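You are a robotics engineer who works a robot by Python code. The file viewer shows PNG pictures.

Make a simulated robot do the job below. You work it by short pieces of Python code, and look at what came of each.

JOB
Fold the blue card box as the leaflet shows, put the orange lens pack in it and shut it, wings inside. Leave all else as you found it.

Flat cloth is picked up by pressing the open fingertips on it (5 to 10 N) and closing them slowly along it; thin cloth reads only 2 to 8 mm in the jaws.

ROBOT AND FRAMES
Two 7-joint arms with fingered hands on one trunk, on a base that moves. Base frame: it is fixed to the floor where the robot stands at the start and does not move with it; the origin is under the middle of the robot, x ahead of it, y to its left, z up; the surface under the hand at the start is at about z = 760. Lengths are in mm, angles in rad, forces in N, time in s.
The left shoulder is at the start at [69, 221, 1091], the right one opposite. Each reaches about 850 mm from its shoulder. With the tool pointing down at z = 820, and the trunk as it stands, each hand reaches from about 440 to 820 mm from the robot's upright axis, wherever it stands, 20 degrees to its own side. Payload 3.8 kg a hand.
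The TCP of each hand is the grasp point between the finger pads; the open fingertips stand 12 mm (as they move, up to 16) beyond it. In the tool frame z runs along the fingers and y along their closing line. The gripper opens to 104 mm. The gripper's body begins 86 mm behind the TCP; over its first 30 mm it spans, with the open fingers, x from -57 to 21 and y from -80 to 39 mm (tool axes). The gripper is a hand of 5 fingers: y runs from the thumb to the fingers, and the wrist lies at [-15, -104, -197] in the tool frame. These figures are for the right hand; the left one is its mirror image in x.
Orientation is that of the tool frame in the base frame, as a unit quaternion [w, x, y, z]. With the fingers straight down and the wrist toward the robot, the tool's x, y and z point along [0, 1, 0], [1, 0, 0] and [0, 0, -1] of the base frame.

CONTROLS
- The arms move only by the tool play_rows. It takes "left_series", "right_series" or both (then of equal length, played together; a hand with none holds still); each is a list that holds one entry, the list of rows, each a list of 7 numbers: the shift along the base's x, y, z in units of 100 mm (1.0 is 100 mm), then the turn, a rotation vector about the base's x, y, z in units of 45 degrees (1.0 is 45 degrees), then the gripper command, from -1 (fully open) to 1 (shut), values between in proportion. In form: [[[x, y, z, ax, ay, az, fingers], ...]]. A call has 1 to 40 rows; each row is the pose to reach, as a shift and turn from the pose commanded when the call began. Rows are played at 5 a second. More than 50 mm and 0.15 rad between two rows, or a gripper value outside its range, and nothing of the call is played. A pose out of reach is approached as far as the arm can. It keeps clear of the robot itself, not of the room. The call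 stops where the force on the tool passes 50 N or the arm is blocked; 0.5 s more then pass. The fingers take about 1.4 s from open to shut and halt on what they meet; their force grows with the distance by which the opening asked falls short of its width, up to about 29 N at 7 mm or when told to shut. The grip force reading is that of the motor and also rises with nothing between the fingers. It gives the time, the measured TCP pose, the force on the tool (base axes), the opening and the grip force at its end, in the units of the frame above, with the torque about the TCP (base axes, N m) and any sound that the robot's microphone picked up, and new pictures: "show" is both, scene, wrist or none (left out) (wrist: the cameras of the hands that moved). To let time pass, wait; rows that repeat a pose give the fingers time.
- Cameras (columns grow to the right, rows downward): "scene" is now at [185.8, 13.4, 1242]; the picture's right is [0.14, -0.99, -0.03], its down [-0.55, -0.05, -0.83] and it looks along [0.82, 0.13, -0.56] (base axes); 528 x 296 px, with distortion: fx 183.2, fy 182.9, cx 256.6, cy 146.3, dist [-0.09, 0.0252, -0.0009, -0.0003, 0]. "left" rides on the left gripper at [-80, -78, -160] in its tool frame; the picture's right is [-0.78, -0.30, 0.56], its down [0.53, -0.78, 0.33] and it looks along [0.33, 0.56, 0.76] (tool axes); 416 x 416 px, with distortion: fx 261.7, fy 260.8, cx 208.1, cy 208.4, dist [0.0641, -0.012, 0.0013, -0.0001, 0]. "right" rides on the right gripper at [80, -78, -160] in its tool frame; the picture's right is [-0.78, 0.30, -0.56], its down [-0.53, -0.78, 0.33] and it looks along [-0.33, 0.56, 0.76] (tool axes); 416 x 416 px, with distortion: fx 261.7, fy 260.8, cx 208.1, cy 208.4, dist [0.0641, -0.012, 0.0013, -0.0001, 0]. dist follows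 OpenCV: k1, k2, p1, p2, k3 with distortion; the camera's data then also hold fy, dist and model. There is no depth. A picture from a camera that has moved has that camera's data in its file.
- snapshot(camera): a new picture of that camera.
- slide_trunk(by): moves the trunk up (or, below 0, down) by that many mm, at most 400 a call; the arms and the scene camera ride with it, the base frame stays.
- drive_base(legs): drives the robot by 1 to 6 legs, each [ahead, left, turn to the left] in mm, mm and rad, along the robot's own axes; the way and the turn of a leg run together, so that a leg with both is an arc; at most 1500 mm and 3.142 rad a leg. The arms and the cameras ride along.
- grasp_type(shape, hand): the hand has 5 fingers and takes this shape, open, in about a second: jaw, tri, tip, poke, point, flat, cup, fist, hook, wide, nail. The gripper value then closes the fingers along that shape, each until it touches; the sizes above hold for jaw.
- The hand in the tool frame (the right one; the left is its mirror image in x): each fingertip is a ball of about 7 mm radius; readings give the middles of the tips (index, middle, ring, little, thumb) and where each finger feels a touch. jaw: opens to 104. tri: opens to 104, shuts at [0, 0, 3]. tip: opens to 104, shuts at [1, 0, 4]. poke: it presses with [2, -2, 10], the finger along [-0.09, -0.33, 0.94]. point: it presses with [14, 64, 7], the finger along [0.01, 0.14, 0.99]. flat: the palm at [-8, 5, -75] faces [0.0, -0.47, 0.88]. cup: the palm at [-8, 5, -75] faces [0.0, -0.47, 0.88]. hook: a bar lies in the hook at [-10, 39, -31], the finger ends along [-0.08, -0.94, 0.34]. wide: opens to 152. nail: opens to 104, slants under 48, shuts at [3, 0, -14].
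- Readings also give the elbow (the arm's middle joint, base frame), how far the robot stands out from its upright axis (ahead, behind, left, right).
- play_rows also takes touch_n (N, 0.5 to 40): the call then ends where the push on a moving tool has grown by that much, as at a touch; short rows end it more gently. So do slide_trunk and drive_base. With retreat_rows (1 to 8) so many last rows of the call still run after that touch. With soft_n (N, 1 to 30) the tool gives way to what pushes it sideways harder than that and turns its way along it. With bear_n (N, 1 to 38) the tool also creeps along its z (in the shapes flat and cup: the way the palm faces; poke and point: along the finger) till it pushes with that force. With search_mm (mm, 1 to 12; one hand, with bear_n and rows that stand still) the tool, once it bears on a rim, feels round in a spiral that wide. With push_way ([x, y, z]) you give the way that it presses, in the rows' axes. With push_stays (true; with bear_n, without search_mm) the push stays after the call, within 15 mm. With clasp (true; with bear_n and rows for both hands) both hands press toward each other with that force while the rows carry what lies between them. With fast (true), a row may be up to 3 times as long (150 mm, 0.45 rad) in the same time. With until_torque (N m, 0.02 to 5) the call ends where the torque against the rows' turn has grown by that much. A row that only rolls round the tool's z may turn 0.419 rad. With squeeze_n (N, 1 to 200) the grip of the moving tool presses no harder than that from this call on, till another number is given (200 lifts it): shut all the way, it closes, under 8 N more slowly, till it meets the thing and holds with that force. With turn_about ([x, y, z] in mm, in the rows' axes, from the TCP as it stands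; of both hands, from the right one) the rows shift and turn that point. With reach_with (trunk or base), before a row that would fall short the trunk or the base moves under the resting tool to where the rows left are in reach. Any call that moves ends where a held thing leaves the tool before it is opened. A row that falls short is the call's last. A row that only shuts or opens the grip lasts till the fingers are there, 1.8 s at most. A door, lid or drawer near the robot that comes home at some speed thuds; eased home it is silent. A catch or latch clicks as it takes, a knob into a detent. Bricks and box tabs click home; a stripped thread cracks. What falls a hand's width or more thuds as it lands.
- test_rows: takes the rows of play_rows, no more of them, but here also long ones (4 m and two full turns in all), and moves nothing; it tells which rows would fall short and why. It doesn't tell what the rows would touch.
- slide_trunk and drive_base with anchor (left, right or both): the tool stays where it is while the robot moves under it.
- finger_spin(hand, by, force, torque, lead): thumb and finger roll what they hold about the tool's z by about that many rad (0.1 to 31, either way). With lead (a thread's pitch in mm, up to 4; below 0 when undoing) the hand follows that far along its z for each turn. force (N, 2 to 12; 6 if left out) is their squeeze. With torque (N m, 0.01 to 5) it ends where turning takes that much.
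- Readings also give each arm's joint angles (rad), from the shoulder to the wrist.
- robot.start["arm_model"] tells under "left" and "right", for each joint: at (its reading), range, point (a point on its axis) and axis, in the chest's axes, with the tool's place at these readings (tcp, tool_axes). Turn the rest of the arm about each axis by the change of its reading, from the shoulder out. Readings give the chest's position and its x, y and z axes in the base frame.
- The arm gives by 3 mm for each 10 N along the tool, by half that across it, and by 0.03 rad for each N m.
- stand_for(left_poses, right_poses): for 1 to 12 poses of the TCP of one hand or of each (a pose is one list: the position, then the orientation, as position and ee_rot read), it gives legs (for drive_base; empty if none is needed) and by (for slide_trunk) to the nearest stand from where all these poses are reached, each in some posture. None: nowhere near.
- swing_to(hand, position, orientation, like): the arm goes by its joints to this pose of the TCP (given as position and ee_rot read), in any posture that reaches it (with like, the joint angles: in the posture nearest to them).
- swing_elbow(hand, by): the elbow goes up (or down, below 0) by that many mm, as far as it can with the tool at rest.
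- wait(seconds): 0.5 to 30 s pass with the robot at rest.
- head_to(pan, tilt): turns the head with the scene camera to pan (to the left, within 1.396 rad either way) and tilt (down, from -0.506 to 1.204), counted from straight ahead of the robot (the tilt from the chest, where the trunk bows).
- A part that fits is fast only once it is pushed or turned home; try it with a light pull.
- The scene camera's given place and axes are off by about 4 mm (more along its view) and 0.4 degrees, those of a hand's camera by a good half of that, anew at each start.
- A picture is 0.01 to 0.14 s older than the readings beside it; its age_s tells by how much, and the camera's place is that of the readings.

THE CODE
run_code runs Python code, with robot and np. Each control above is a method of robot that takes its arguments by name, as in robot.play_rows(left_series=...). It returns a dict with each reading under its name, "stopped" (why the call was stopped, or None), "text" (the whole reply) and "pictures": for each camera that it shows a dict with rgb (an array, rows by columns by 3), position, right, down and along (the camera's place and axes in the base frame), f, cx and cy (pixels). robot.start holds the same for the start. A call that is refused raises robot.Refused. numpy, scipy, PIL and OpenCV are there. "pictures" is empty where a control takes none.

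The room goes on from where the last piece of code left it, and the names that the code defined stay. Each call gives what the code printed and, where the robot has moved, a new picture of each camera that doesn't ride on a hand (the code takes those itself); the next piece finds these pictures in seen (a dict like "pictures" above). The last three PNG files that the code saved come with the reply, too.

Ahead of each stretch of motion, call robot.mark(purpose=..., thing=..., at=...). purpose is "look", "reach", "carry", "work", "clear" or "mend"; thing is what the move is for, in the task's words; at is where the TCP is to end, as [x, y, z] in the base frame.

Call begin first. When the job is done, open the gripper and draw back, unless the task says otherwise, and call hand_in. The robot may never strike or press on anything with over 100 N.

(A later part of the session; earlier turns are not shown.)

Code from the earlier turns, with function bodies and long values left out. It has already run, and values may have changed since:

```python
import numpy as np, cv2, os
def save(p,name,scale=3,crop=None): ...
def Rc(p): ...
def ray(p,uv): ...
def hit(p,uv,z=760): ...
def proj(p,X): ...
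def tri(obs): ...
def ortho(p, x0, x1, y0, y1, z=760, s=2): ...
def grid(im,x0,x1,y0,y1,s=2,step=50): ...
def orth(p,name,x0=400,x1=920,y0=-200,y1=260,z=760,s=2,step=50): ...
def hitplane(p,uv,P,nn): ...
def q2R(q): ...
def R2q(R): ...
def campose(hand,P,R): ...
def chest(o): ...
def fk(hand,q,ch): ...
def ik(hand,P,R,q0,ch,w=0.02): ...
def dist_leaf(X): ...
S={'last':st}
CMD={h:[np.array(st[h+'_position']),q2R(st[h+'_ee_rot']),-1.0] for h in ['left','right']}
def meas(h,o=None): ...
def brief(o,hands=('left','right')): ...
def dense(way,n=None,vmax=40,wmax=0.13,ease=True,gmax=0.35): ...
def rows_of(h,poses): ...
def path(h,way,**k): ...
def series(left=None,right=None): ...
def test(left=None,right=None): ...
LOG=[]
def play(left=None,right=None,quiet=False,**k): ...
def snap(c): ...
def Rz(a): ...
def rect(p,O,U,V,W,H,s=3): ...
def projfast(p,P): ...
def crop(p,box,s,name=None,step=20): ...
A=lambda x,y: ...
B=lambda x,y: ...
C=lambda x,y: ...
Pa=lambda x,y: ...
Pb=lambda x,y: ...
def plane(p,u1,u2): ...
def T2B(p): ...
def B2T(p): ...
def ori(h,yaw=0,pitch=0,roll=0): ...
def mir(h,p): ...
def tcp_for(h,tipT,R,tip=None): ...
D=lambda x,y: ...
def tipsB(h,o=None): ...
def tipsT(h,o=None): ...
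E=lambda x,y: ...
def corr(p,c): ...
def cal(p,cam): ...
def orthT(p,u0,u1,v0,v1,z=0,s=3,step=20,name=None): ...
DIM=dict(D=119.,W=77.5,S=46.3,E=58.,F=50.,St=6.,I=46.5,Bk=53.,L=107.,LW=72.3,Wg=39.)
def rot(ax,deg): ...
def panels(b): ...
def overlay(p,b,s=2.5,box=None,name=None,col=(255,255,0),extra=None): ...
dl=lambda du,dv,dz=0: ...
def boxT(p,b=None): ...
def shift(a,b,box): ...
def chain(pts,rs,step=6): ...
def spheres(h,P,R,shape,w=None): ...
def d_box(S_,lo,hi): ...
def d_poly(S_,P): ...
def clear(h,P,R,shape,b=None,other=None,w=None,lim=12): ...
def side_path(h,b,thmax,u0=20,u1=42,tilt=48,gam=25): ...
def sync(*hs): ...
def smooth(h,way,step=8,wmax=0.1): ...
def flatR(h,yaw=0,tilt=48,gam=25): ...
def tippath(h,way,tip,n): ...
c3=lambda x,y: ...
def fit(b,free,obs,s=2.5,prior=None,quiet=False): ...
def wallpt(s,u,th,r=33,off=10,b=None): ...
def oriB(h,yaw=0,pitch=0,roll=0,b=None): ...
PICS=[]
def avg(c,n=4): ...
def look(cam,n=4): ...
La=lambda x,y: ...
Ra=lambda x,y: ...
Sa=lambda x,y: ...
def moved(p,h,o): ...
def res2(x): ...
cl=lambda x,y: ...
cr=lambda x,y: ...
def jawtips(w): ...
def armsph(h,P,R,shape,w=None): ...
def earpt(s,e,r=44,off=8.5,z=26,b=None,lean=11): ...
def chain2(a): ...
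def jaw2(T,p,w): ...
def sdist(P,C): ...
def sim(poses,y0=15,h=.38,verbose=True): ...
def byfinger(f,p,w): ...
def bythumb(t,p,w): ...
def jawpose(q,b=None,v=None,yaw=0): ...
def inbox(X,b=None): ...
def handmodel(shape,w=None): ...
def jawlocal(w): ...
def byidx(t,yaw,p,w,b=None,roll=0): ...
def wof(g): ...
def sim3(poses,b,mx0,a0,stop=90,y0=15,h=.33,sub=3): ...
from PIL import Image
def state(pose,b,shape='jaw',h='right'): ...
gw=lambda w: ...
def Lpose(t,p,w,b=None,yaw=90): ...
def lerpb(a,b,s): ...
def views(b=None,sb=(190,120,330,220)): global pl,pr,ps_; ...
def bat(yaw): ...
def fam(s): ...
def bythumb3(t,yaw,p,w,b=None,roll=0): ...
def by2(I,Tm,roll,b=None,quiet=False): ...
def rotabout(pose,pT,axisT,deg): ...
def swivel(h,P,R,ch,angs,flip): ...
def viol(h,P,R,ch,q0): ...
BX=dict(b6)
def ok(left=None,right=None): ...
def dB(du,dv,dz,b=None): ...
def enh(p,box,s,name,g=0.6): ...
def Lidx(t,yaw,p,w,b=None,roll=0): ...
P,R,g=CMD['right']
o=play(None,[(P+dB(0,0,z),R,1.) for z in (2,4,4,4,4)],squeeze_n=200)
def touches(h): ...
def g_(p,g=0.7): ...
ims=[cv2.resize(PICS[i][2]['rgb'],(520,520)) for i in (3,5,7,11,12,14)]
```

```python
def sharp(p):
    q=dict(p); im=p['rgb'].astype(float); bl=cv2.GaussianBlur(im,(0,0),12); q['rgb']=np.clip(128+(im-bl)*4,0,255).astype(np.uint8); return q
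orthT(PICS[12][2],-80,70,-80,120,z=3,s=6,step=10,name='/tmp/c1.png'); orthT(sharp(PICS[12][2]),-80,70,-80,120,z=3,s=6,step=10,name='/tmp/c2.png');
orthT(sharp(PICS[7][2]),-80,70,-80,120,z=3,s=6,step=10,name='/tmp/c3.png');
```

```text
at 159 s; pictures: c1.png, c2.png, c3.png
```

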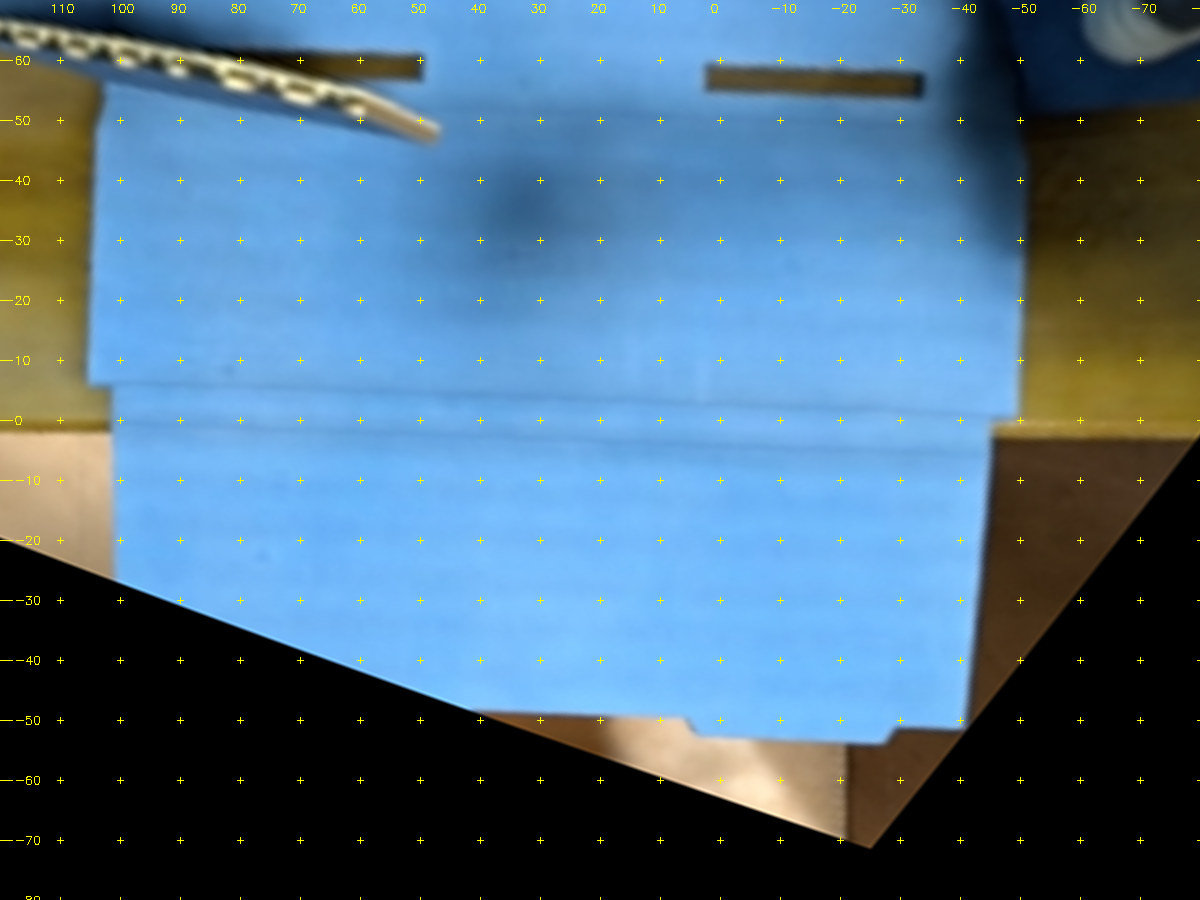

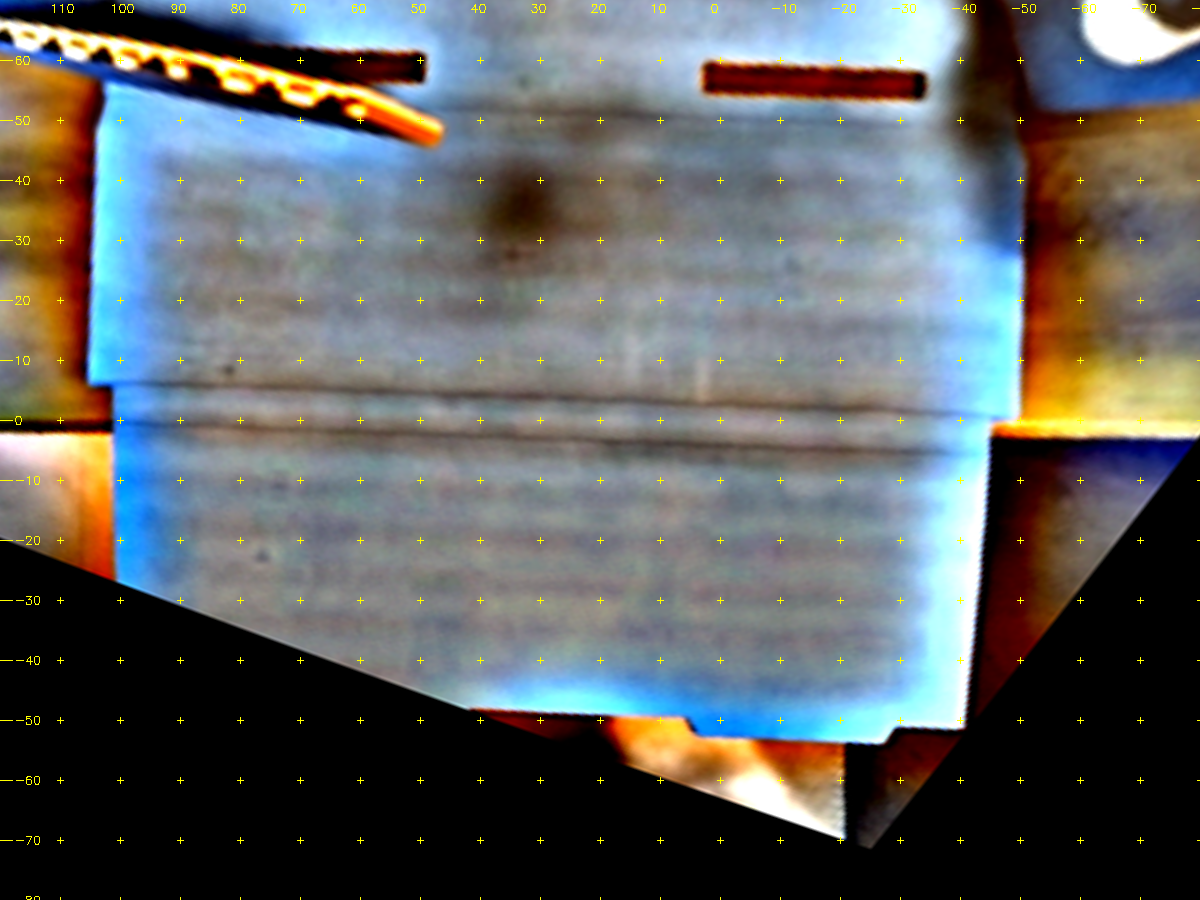

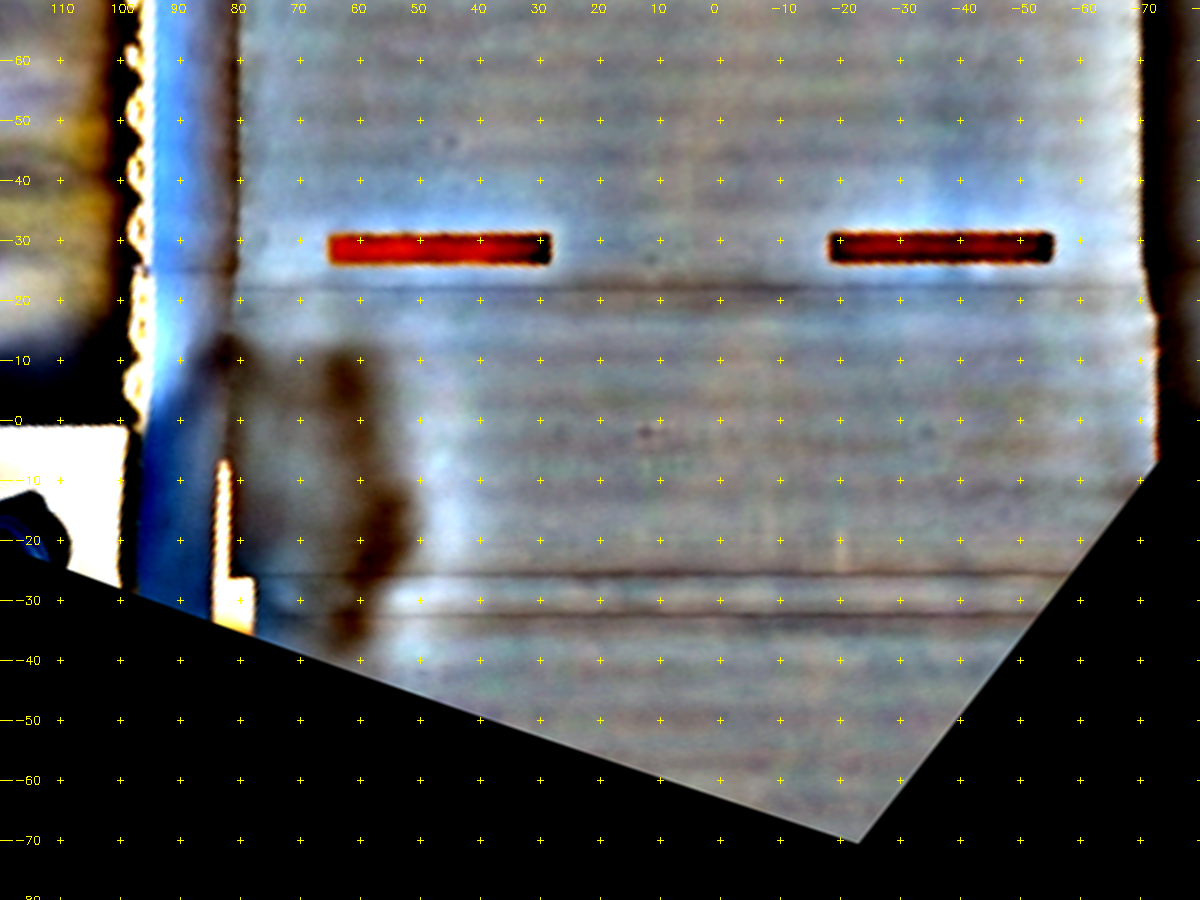

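```python
PL,RL,gL=CMD['left']; P,R,g=CMD['right']
ll=[(PL+dl(0,0,z),RL,1.) for z in (6,13,19,22,22,22,22)]
rr=[(P+dl(0,0,z),R,g_2) for z,g_2 in ((0,1.),(0,1.),(1,gw(10)),(3,gw(17)),(4,gw(24)),(4,gw(24)),(4,gw(24)))]
robot.mark(purpose='work',thing='blue card box: check that the tabs hold',at=[float(x) for x in rr[-1][0]])
o=play(ll,rr); print(inbox(tipsT('right')),touches('right'))
views(None,(190,110,330,210))
```

```text
(cmd reset to measured) left
t 160.9 stopped None {}
  left [443.5, 66.1, 827.1] [0.128, 0.985, 0.115, 0.016] F [0.2, 0.5, 0.1] T [-0.04, 0.01, 0.03] w 0.2 g 29.4 elb [165.1, 417.0, 1020.5]
  right [464.0, -9.1, 779.2] [-0.074, 0.404, 0.908, -0.084] F [0.0, -2.1, 5.2] T [0.07, -0.04, 0.0] w 25.5 g 0.0 elb [162.4, -237.4, 923.3]
   > left_mean force: [0.25, 0.02, 0.55]
   > right_mean force: [-0.19, -0.82, 2.67]
   > right_touch: [[1.6, 22.5, 10.9], -, -, -, -]
   > left joints allow a turn about the tool's z of: [2.443, -2.443]
   > right joints allow a turn about the tool's z of: [0.0, -1.396]
[[ 18.8  -7.1  11.5]
 [ 21.7 -23.7  11.6]
 [ 27.7 -39.1  13.1]
 [ 38.2 -53.7  24.3]
 [-17.2 -27.2  21.1]] [array([ 19. , -11.1,   3.9])]
at 161 s; pictures: scene, a_l.png, a_r.png, a_s.png
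```

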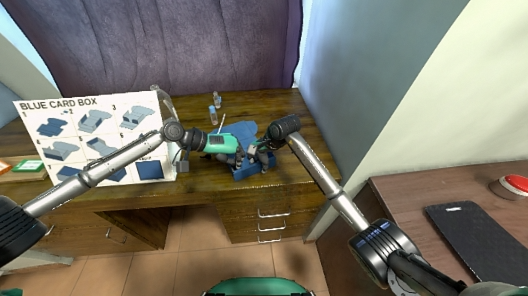

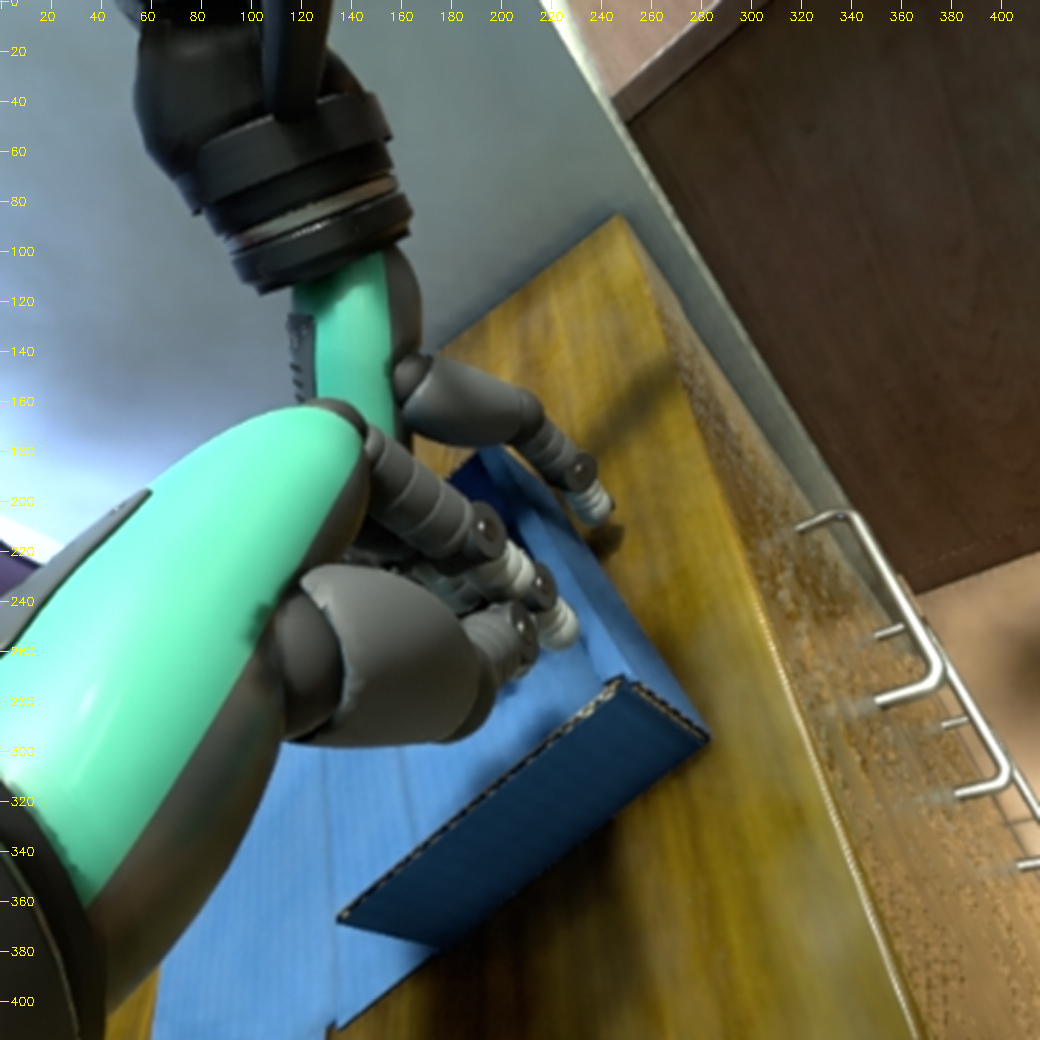

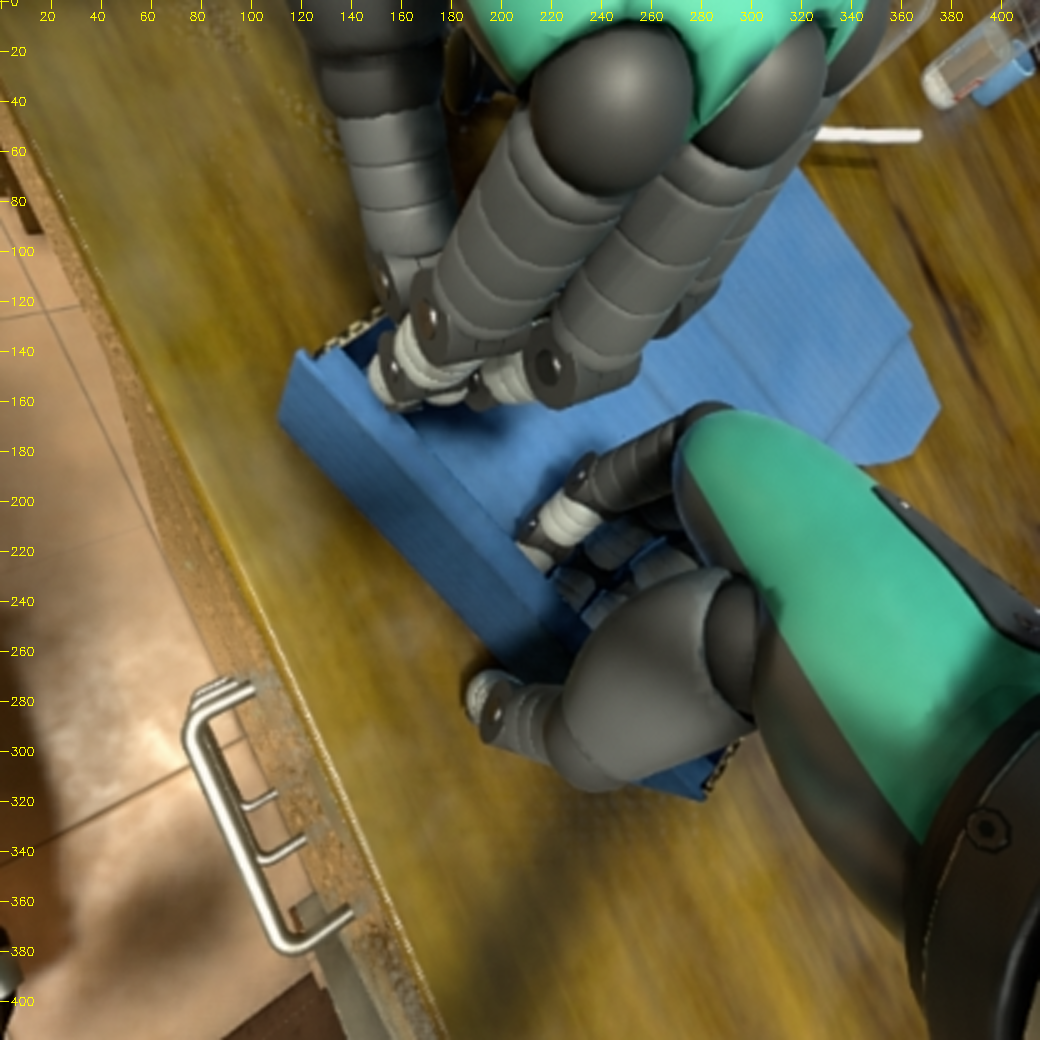

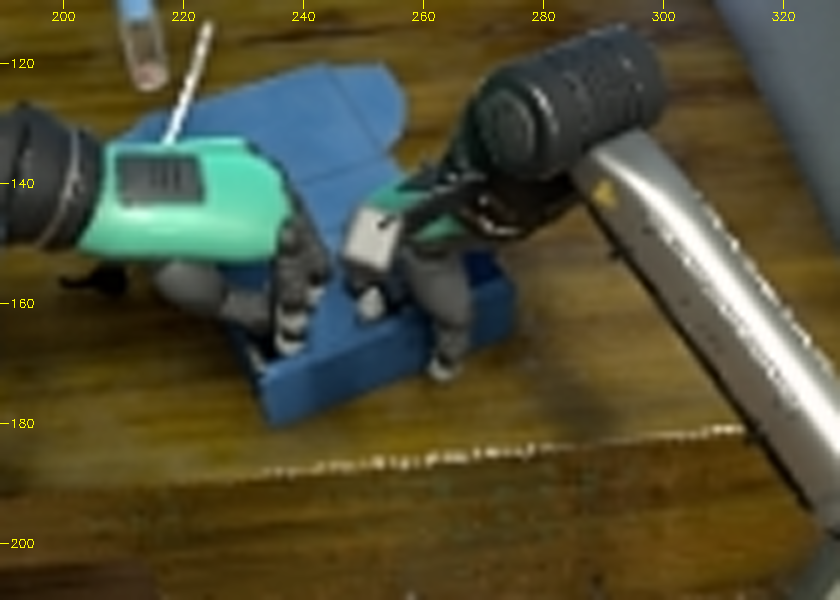

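```python
pl,pr=look('left',10),look('right',10)
enh(pl,(215,245,290,305),14,'/tmp/c1.png',0.8); enh(pr,(105,120,160,175),16,'/tmp/c2.png',0.8)
print(inbox(B2T(pl['position'])),inbox(B2T(pr['position'])))
```

```text
[-50.9 183.4 199.2] [-66.1  30.3 202.8]
at 161 s; pictures: c1.png, c2.png
```

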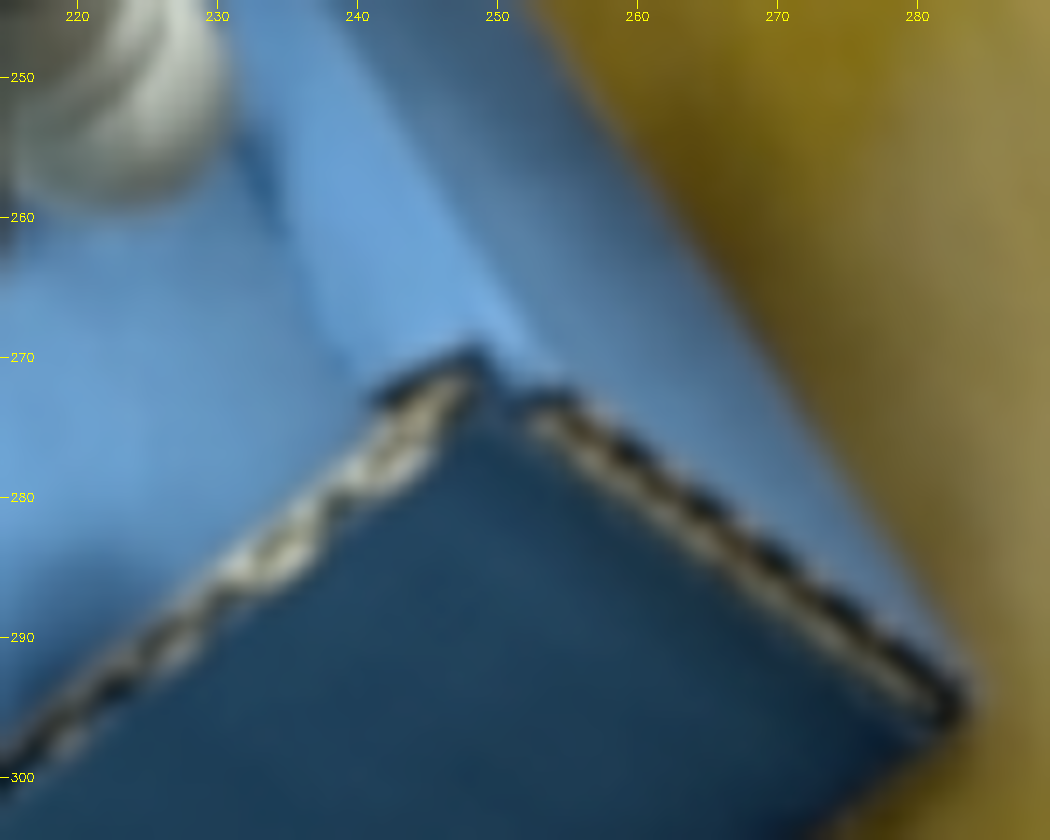

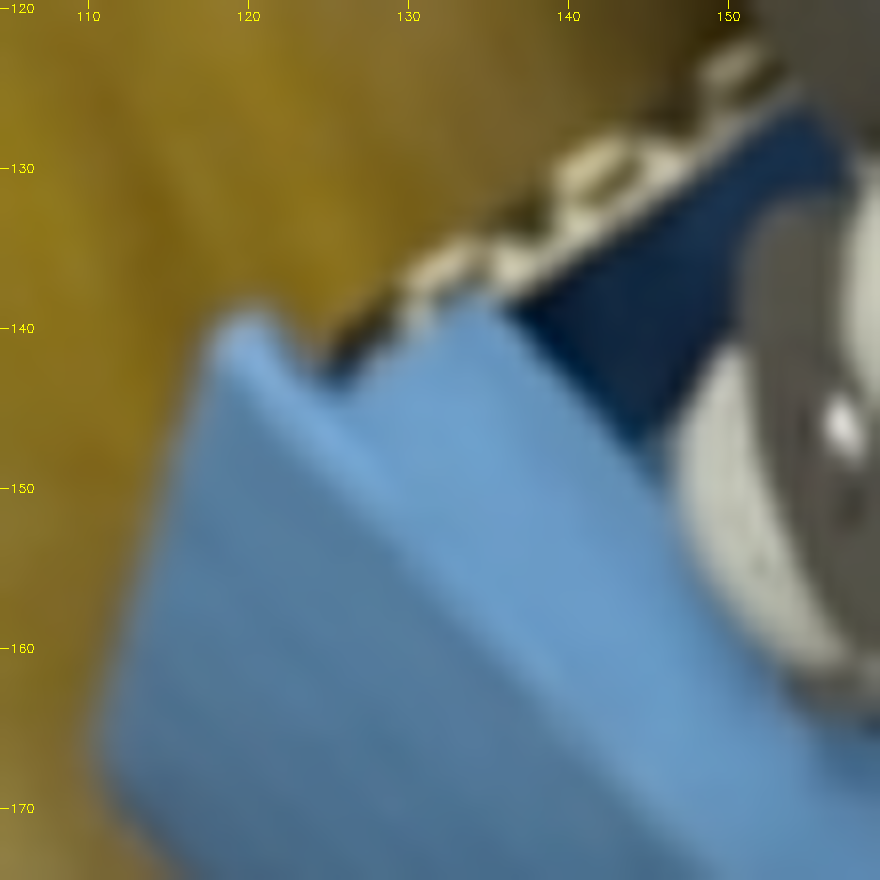

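```python
def planeimg(p,o,a,b_,ra,rb,s=30,b=None):
    A,Bb=np.meshgrid(np.arange(ra[0],ra[1],1/s),np.arange(rb[1],rb[0],-1/s))
    X=np.array(o)[None]+A.ravel()[:,None]*np.array(a)+Bb.ravel()[:,None]*np.array(b_)
    bb=b or BX; XT=X@rot([0,0,1],bb['yaw']).T+[bb['u'],bb['v'],0]
    uv=projfast(p,T2B(XT)); im=cv2.remap(g_(p,0.8)['rgb'],uv[:,0].reshape(A.shape).astype(np.float32),uv[:,1].reshape(A.shape).astype(np.float32),cv2.INTER_CUBIC).copy()
    for z in range(int(np.ceil(rb[0]/2))*2,int(rb[1]),2):
        y=int((rb[1]-z)*s); cv2.line(im,(0,y),(im.shape[1],y),(255,255,0),1); cv2.putText(im,str(z),(2,y-2),0,0.4,(255,255,0),1)
    return im
print([(i,t,c) for i,(t,c,q) in enumerate(PICS)][-12:])
idx=[48,51,60,62,len(PICS)-2]
ims=[planeimg(PICS[i][2],(0,71,0),(1,0,0),(0,0,1),(-8,18),(40,60),s=20) for i in idx]
ims2=[planeimg(PICS[i+1][2],(0,71,0),(1,0,0),(0,0,1),(-8,18),(40,60),s=20) for i in idx]
Image.fromarray(np.vstack([np.hstack(ims[:3]),np.hstack(ims[3:]+[ims[0]*0])])).save('/tmp/c1.png')
Image.fromarray(np.vstack([np.hstack(ims2[:3]),np.hstack(ims2[3:]+[ims[0]*0])])).save('/tmp/c2.png')
```

```text
[(58, 150.6, 'right'), (59, 150.6, 'scene'), (60, 150.6, 'left'), (61, 150.6, 'right'), (62, 157.9, 'left'), (63, 157.9, 'right'), (64, 157.9, 'scene'), (65, 160.9, 'left'), (66, 160.9, 'right'), (67, 160.9, 'scene'), (68, 160.9, 'left'), (69, 160.9, 'right')]
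at 161 s; pictures: c1.png, c2.png
```

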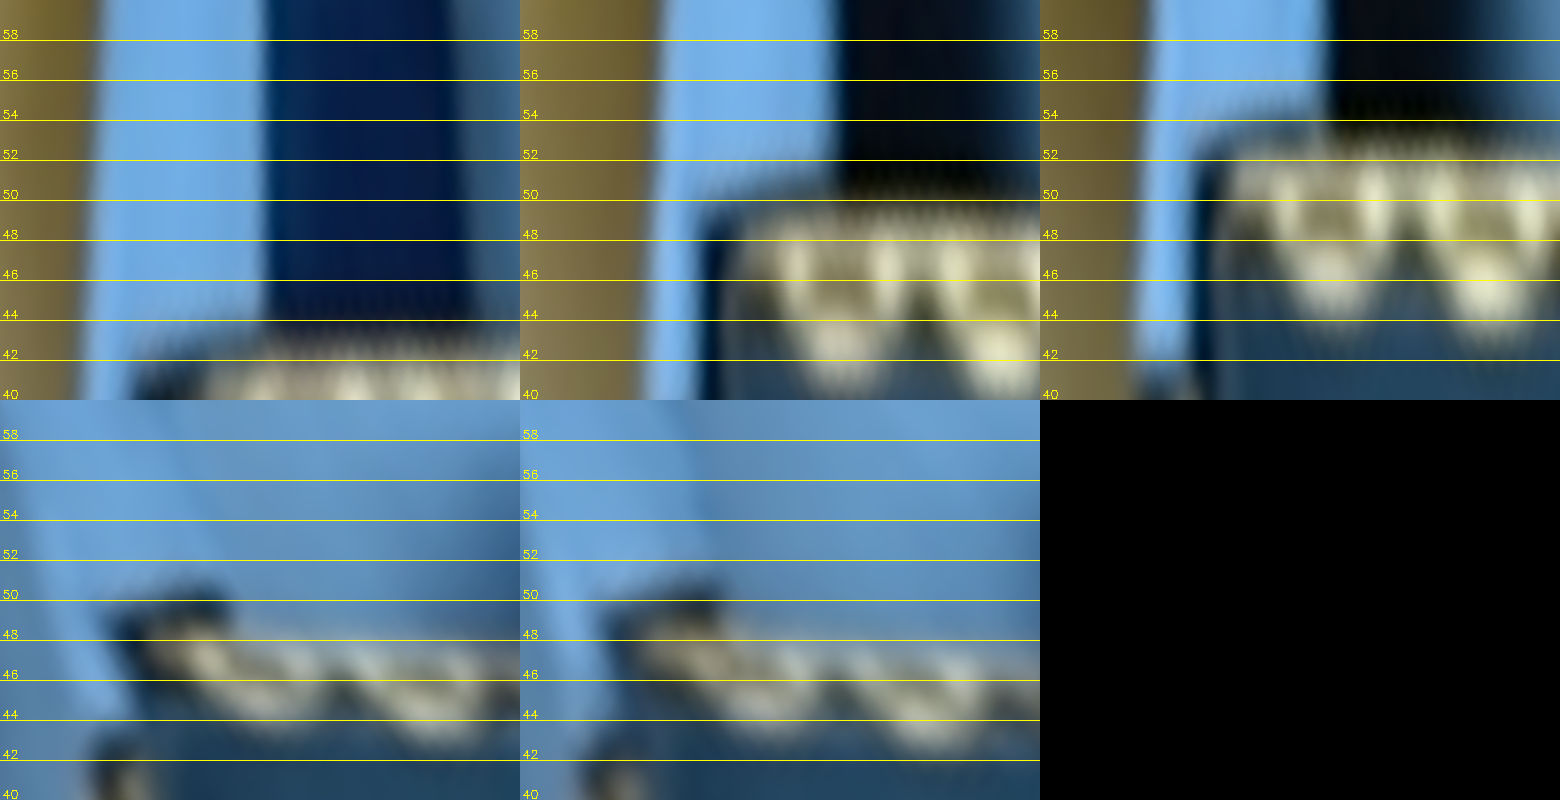

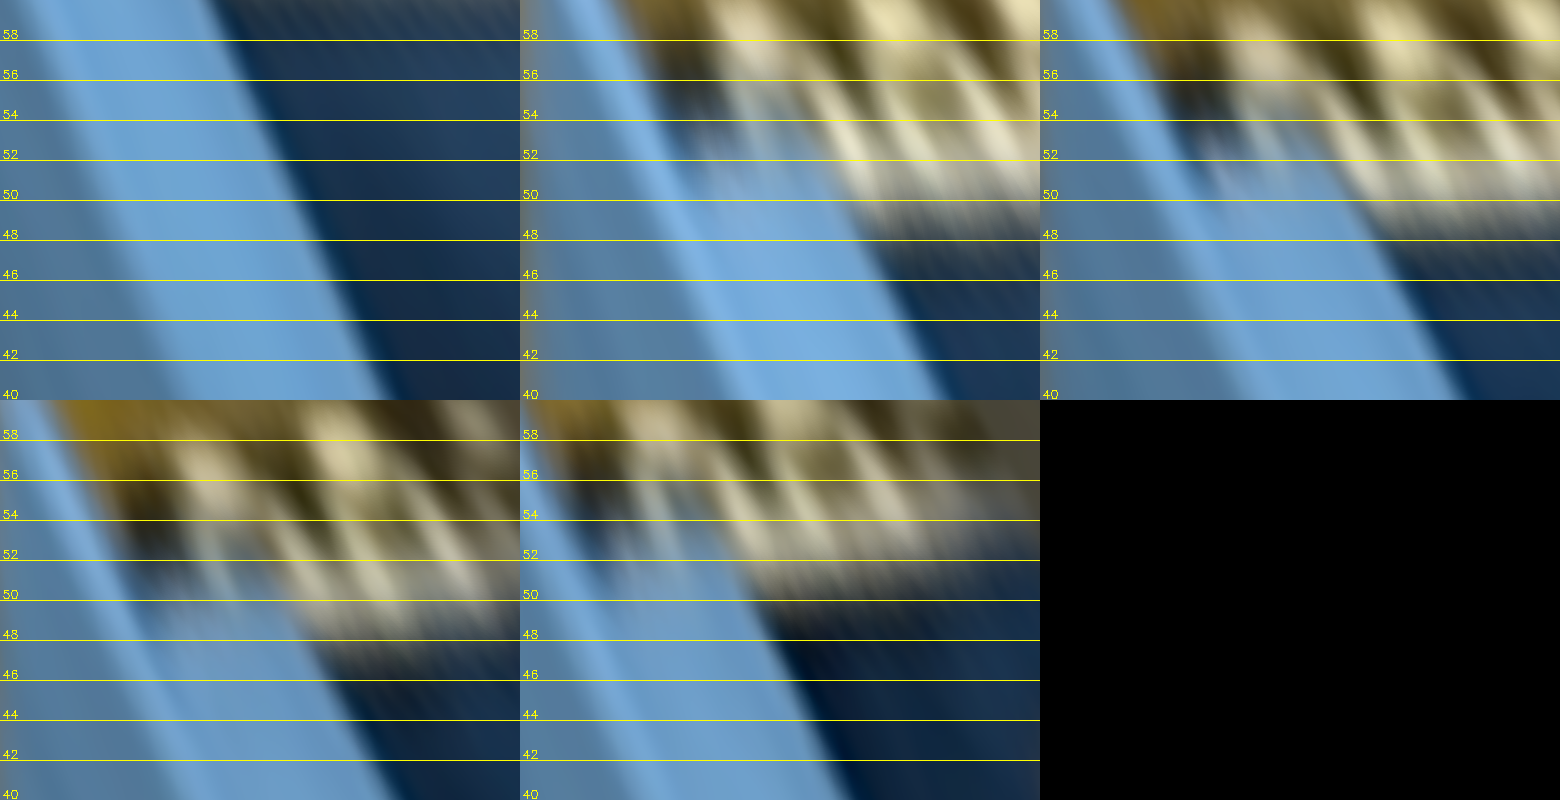

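```python
o=robot.snapshot(camera='scene'); print(o.keys()); print(o['text'])
print({k:(v if not hasattr(v,'shape') else v.shape) for k,v in PICS[48][2]['raw'].items()})
print([ (k,[kk for kk in v.keys()]) for k,v in seen.items()])
print([x for x in dir(robot) if not x.startswith('__')])
```

```text
dict_keys(['stopped', 'text', 'taken', 'pictures'])
taken
{'position': (3,), 'right': (3,), 'down': (3,), 'along': (3,), 'f': 261.7, 'cx': 208.1, 'cy': 208.4, 'fy': 260.8, 'dist': (5,), 'model': 'radial', 'age_s': 0.042, 'rgb': (416, 416, 3)}
[('scene', ['position', 'right', 'down', 'along', 'f', 'cx', 'cy', 'fy', 'dist', 'model', 'age_s', 'rgb'])]
['Refused', '_answer', '_n', 'start']
at 161 s; pictures: none, as the robot has not moved
```

```python
for n,a,c in [('outer top',(255,272.5),(117.5,140)),('notch',(248.5,268.5),(125.5,144.5)),('strip inner',(240,272.5),(134,138)),('bottom',(283.5,294.5),(110.5,167))]:
    X,res=tri([(pl,np.array(a,float)),(pr,np.array(c,float))]); print(n,inbox(B2T(X)),res)
print(inbox(tipsT('left')))
# model update from the re-measured blank
DIM.update(D=122.5,W=76.2,S=48.3,F=48.0,St=6.7,I=45.8)
obs=[(pl,'sL',2,(337,917)),(pl,'sL',1,(440,948)),(pl,'f',1,(706,738)),(pl,'f',2,(632,683)),(pr,'f',1,(281,418)),(pr,'f',2,(298,352)),(pr,'f',3,(703,797)),(pr,'l',3,(910,325)),(pr,'wR',2,(940,407))]
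b7=fit(BX,['u','v','yaw','sL'],obs,prior={'sL':2})
overlay(pl,b7,name='/tmp/a_l.png'); overlay(pr,b7,name='/tmp/a_r.png'); print(inbox(tipsT('left'),b7))
```

```text
outer top [-6.3 76.  49. ] [array([-0.8,  0.3]), array([-0.9,  0.5])]
notch [-4.2 71.2 50.1] [array([-0.2,  0.1]), array([-0.2,  0.1])]
strip inner [ 1.9 71.3 52.3] [array([-0.1,  0. ]), array([-0.1,  0.1])]
bottom [-6.  75.3  3.2] [array([-0.2,  0.1]), array([-0.2,  0.1])]
[[ 1.1 55.6 63.7]
 [17.5 54.1 65.8]
 [37.7 49.1 68. ]
 [52.1 49.9 79.9]
 [ 8.  49.3 71.1]]
{'u': 51.8, 'v': 1.4, 'yaw': 18.9, 'sL': 93.5, 'sR': 90, 'eL': 90, 'eR': 90, 'f': 90, 't': 90, 'i': 90} res [-3.2, -0.0, -0.6, 0.7, 1.4, 0.6, -0.4, -0.7, -0.6, 1.2, 0.9, 0.7, -0.6, -0.9, -0.8, 1.0, -1.7, 0.4]
[[ 5.2 58.  63.7]
 [21.4 55.5 65.8]
 [41.3 49.2 68. ]
 [55.7 49.1 79.9]
 [11.6 51.3 71.1]]
at 161 s; pictures: a_l.png, a_r.png
```

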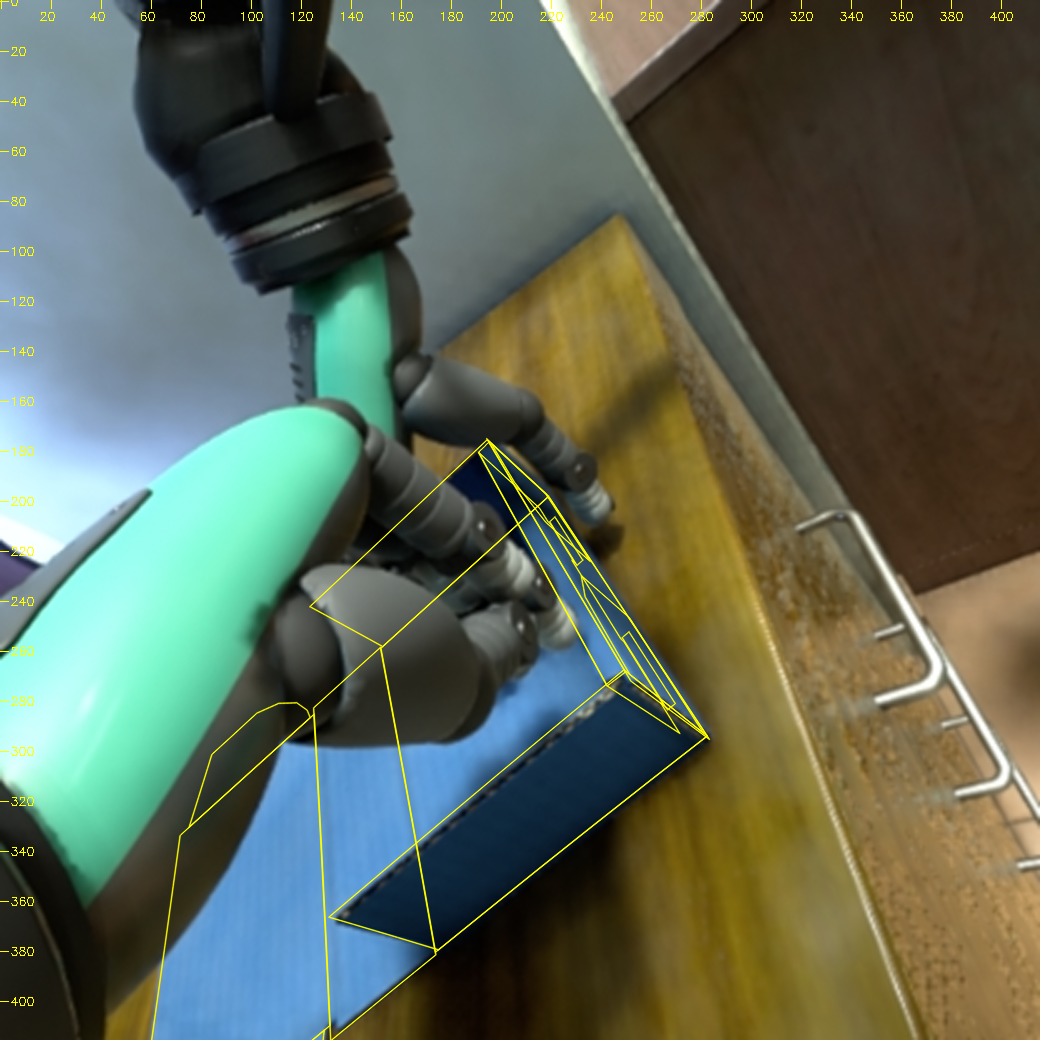

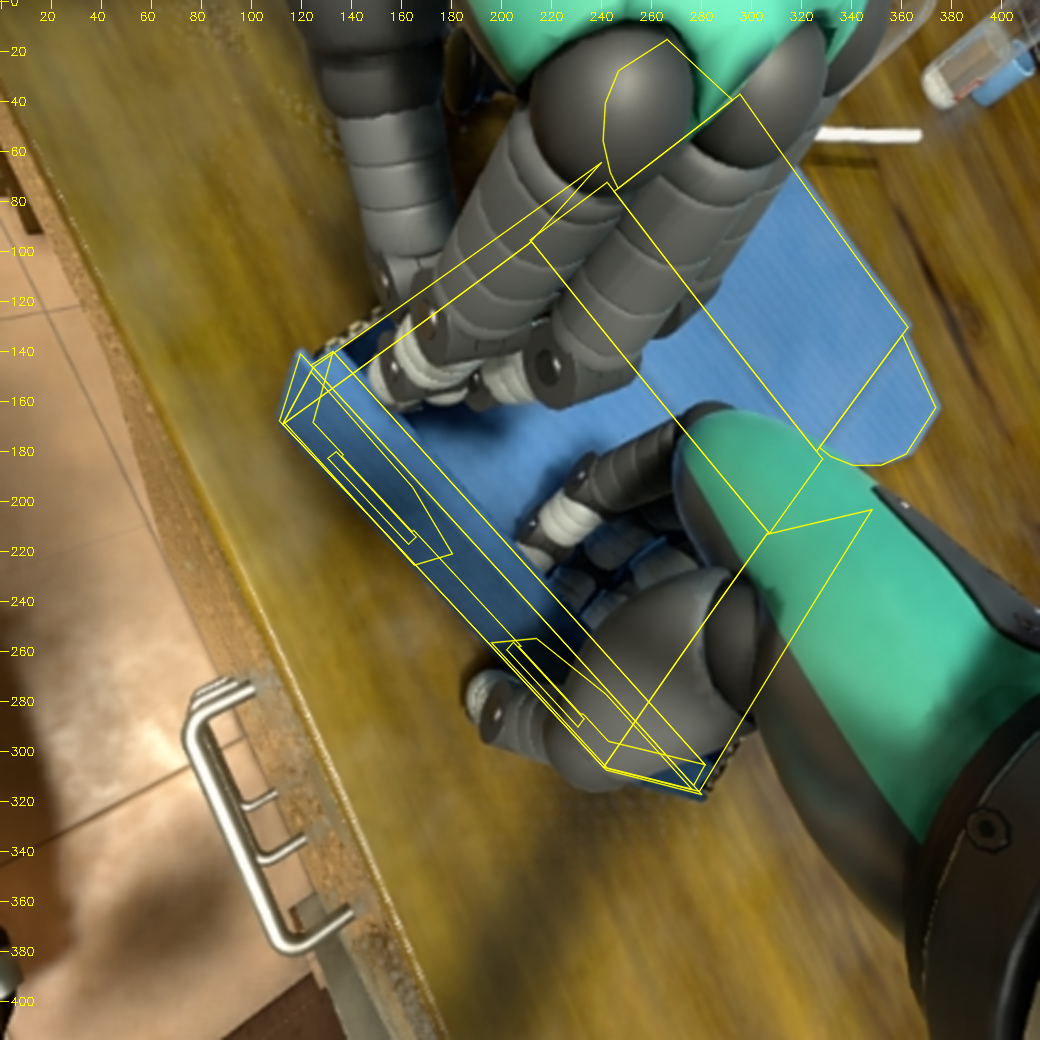

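```python
BX=dict(b7); BX['sL']=90
P,R,g=CMD['left']
robot.mark(purpose='work',thing='blue card box: press the top of the inner wall down',at=[float(x) for x in P+[0,0,-6]])
o=play([(P+dl(0,0,-z),R,1.) for z in (3,6,8,8,8,8,8,8,8,8)],None,bear_n=36,push_way=[0,0,-1],push_stays=True); brief(o,['right'])
print(inbox(tipsT('left')),touches('left'))
views(None,(190,110,330,210))
ims=[planeimg(p,(0,73.5,0),(1,0,0),(0,0,1),(-8,22),(40,60),s=24) for p in (PICS[68][2],pl)]
Image.fromarray(np.hstack(ims)).save('/tmp/c1.png')
```

```text
(cmd reset to measured) left
t 163.4 stopped None {}
  left [444.6, 65.6, 823.5] [0.14, 0.983, 0.115, 0.018] F [-4.8, 4.3, 35.5] T [-0.26, 0.33, -0.05] w 0.2 g 28.4 elb [158.7, 412.1, 1015.2]
   > left_mean force: [-4.86, 4.17, 36.13]
   > left_touch: [[-7.6, 3.2, 3.1], -, -, -, -]
   > right_mean force: [0.74, -0.84, 3.64]
   > right_touch: [[1.8, 26.9, 11.8], -, -, -, -]
   > left joints allow a turn about the tool's z of: [2.443, -2.618]
t 163.4 stopped None {}
  right [464.5, -8.4, 780.3] [-0.072, 0.404, 0.908, -0.083] F [1.1, 0.3, 3.3] T [0.11, -0.08, -0.03] w 25.7 g 0.0 elb [162.4, -237.4, 923.3]
   > left_mean force: [-4.86, 4.17, 36.13]
   > left_touch: [[-7.6, 3.2, 3.1], -, -, -, -]
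   > right_mean force: [0.74, -0.84, 3.64]
   > right_touch: [[1.8, 26.9, 11.8], -, -, -, -]
   > left joints allow a turn about the tool's z of: [2.443, -2.618]
[[ 6.2 57.3 60.6]
 [24.  54.  61.8]
 [42.1 48.3 64.6]
 [56.6 48.6 76.4]
 [12.4 52.9 67.6]] [array([ 6.6, 55.7, 61.4])]
at 163 s; pictures: scene, a_r.png, a_s.png, c1.png
```

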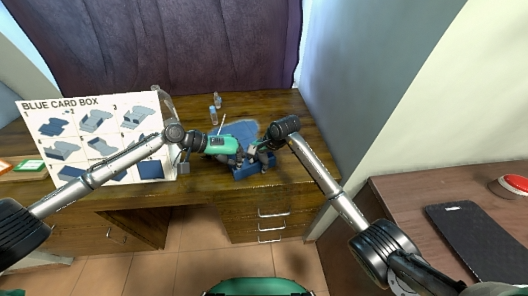

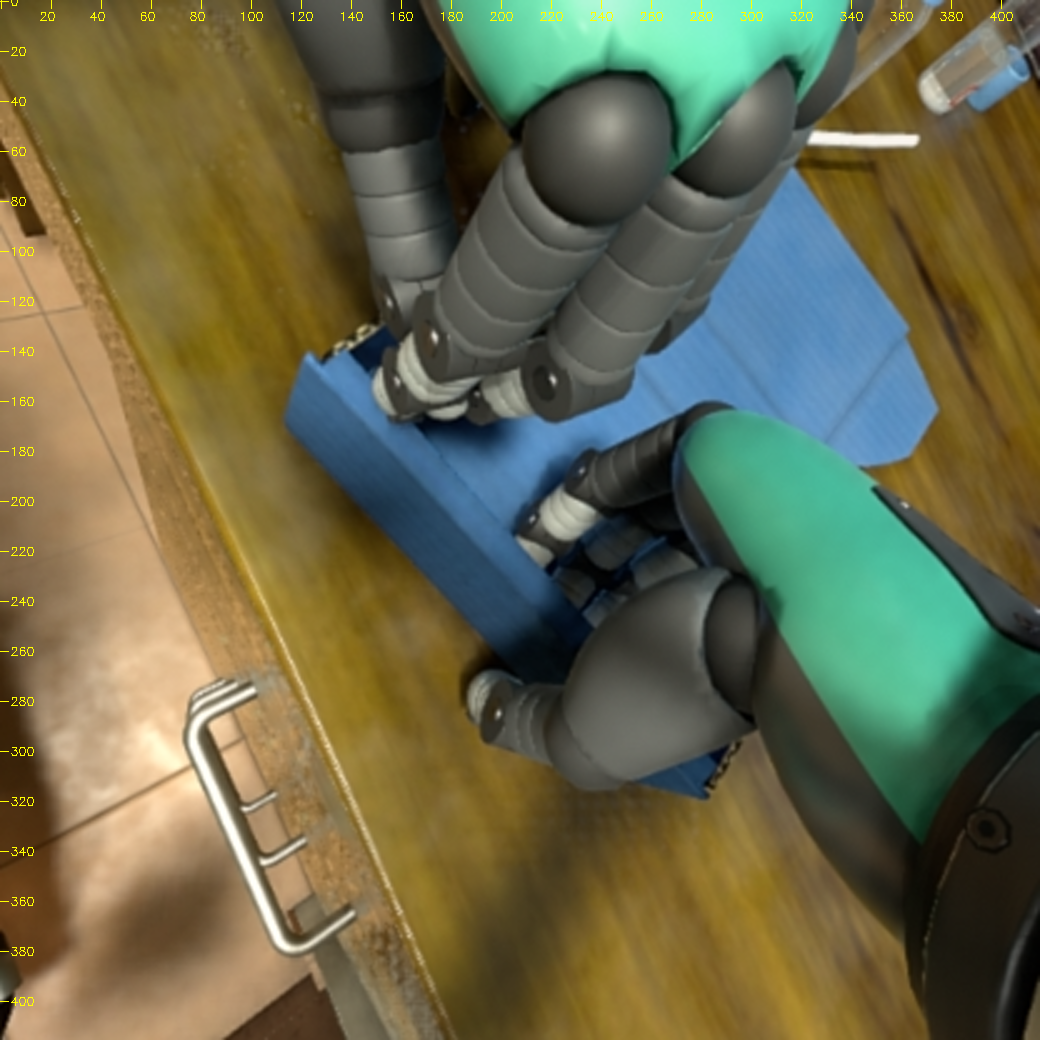

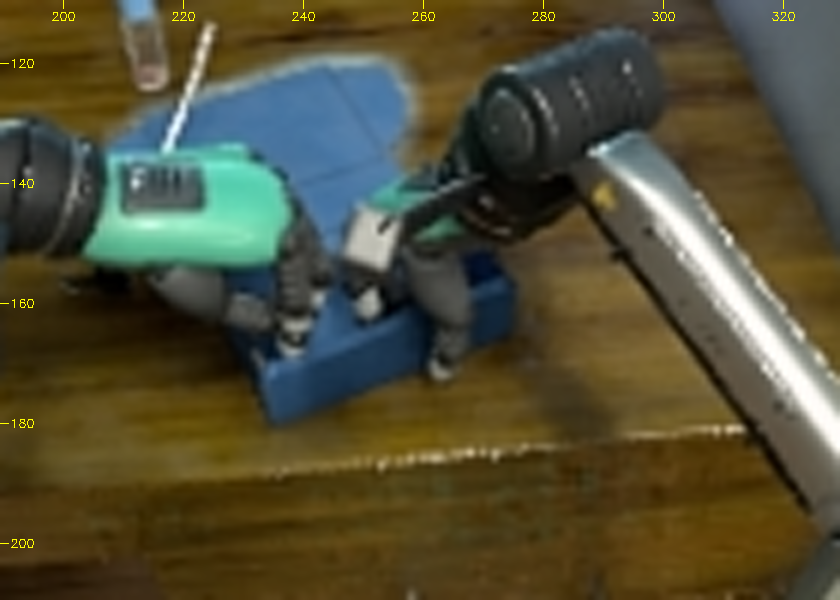

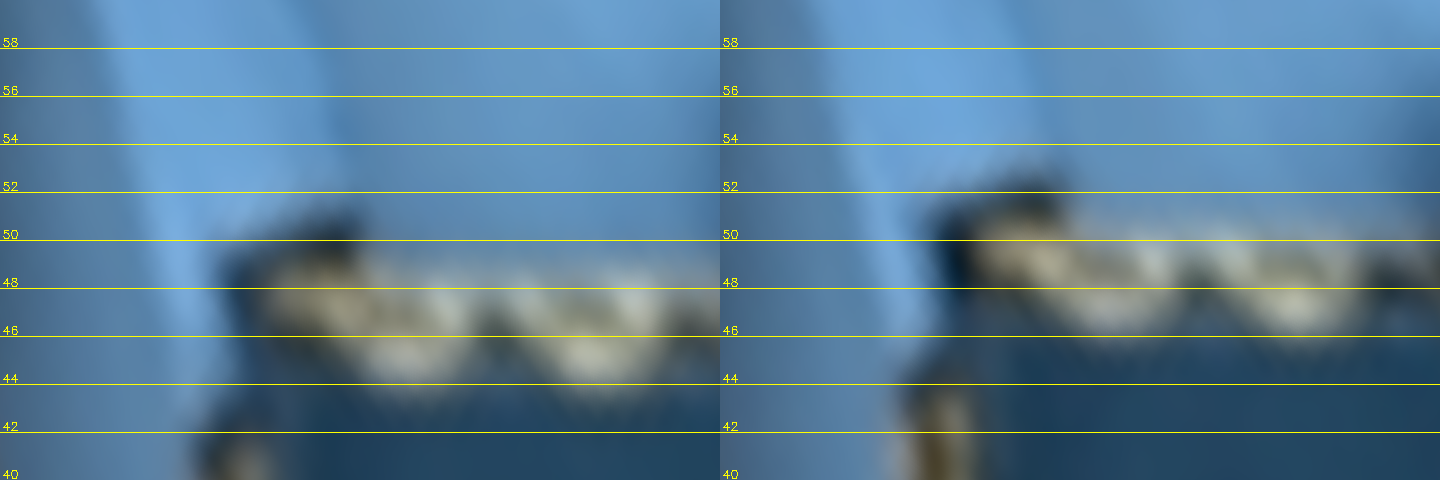

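```python
enh(pr,(250,275,320,335),14,'/tmp/c1.png',0.6)
enh(PICS[51][2],(120,40,190,100),14,'/tmp/c2.png',0.5)
enh(PICS[45][2],(120,40,190,100),14,'/tmp/c3.png',0.5)
```

```text
at 163 s; pictures: c1.png, c2.png, c3.png
```

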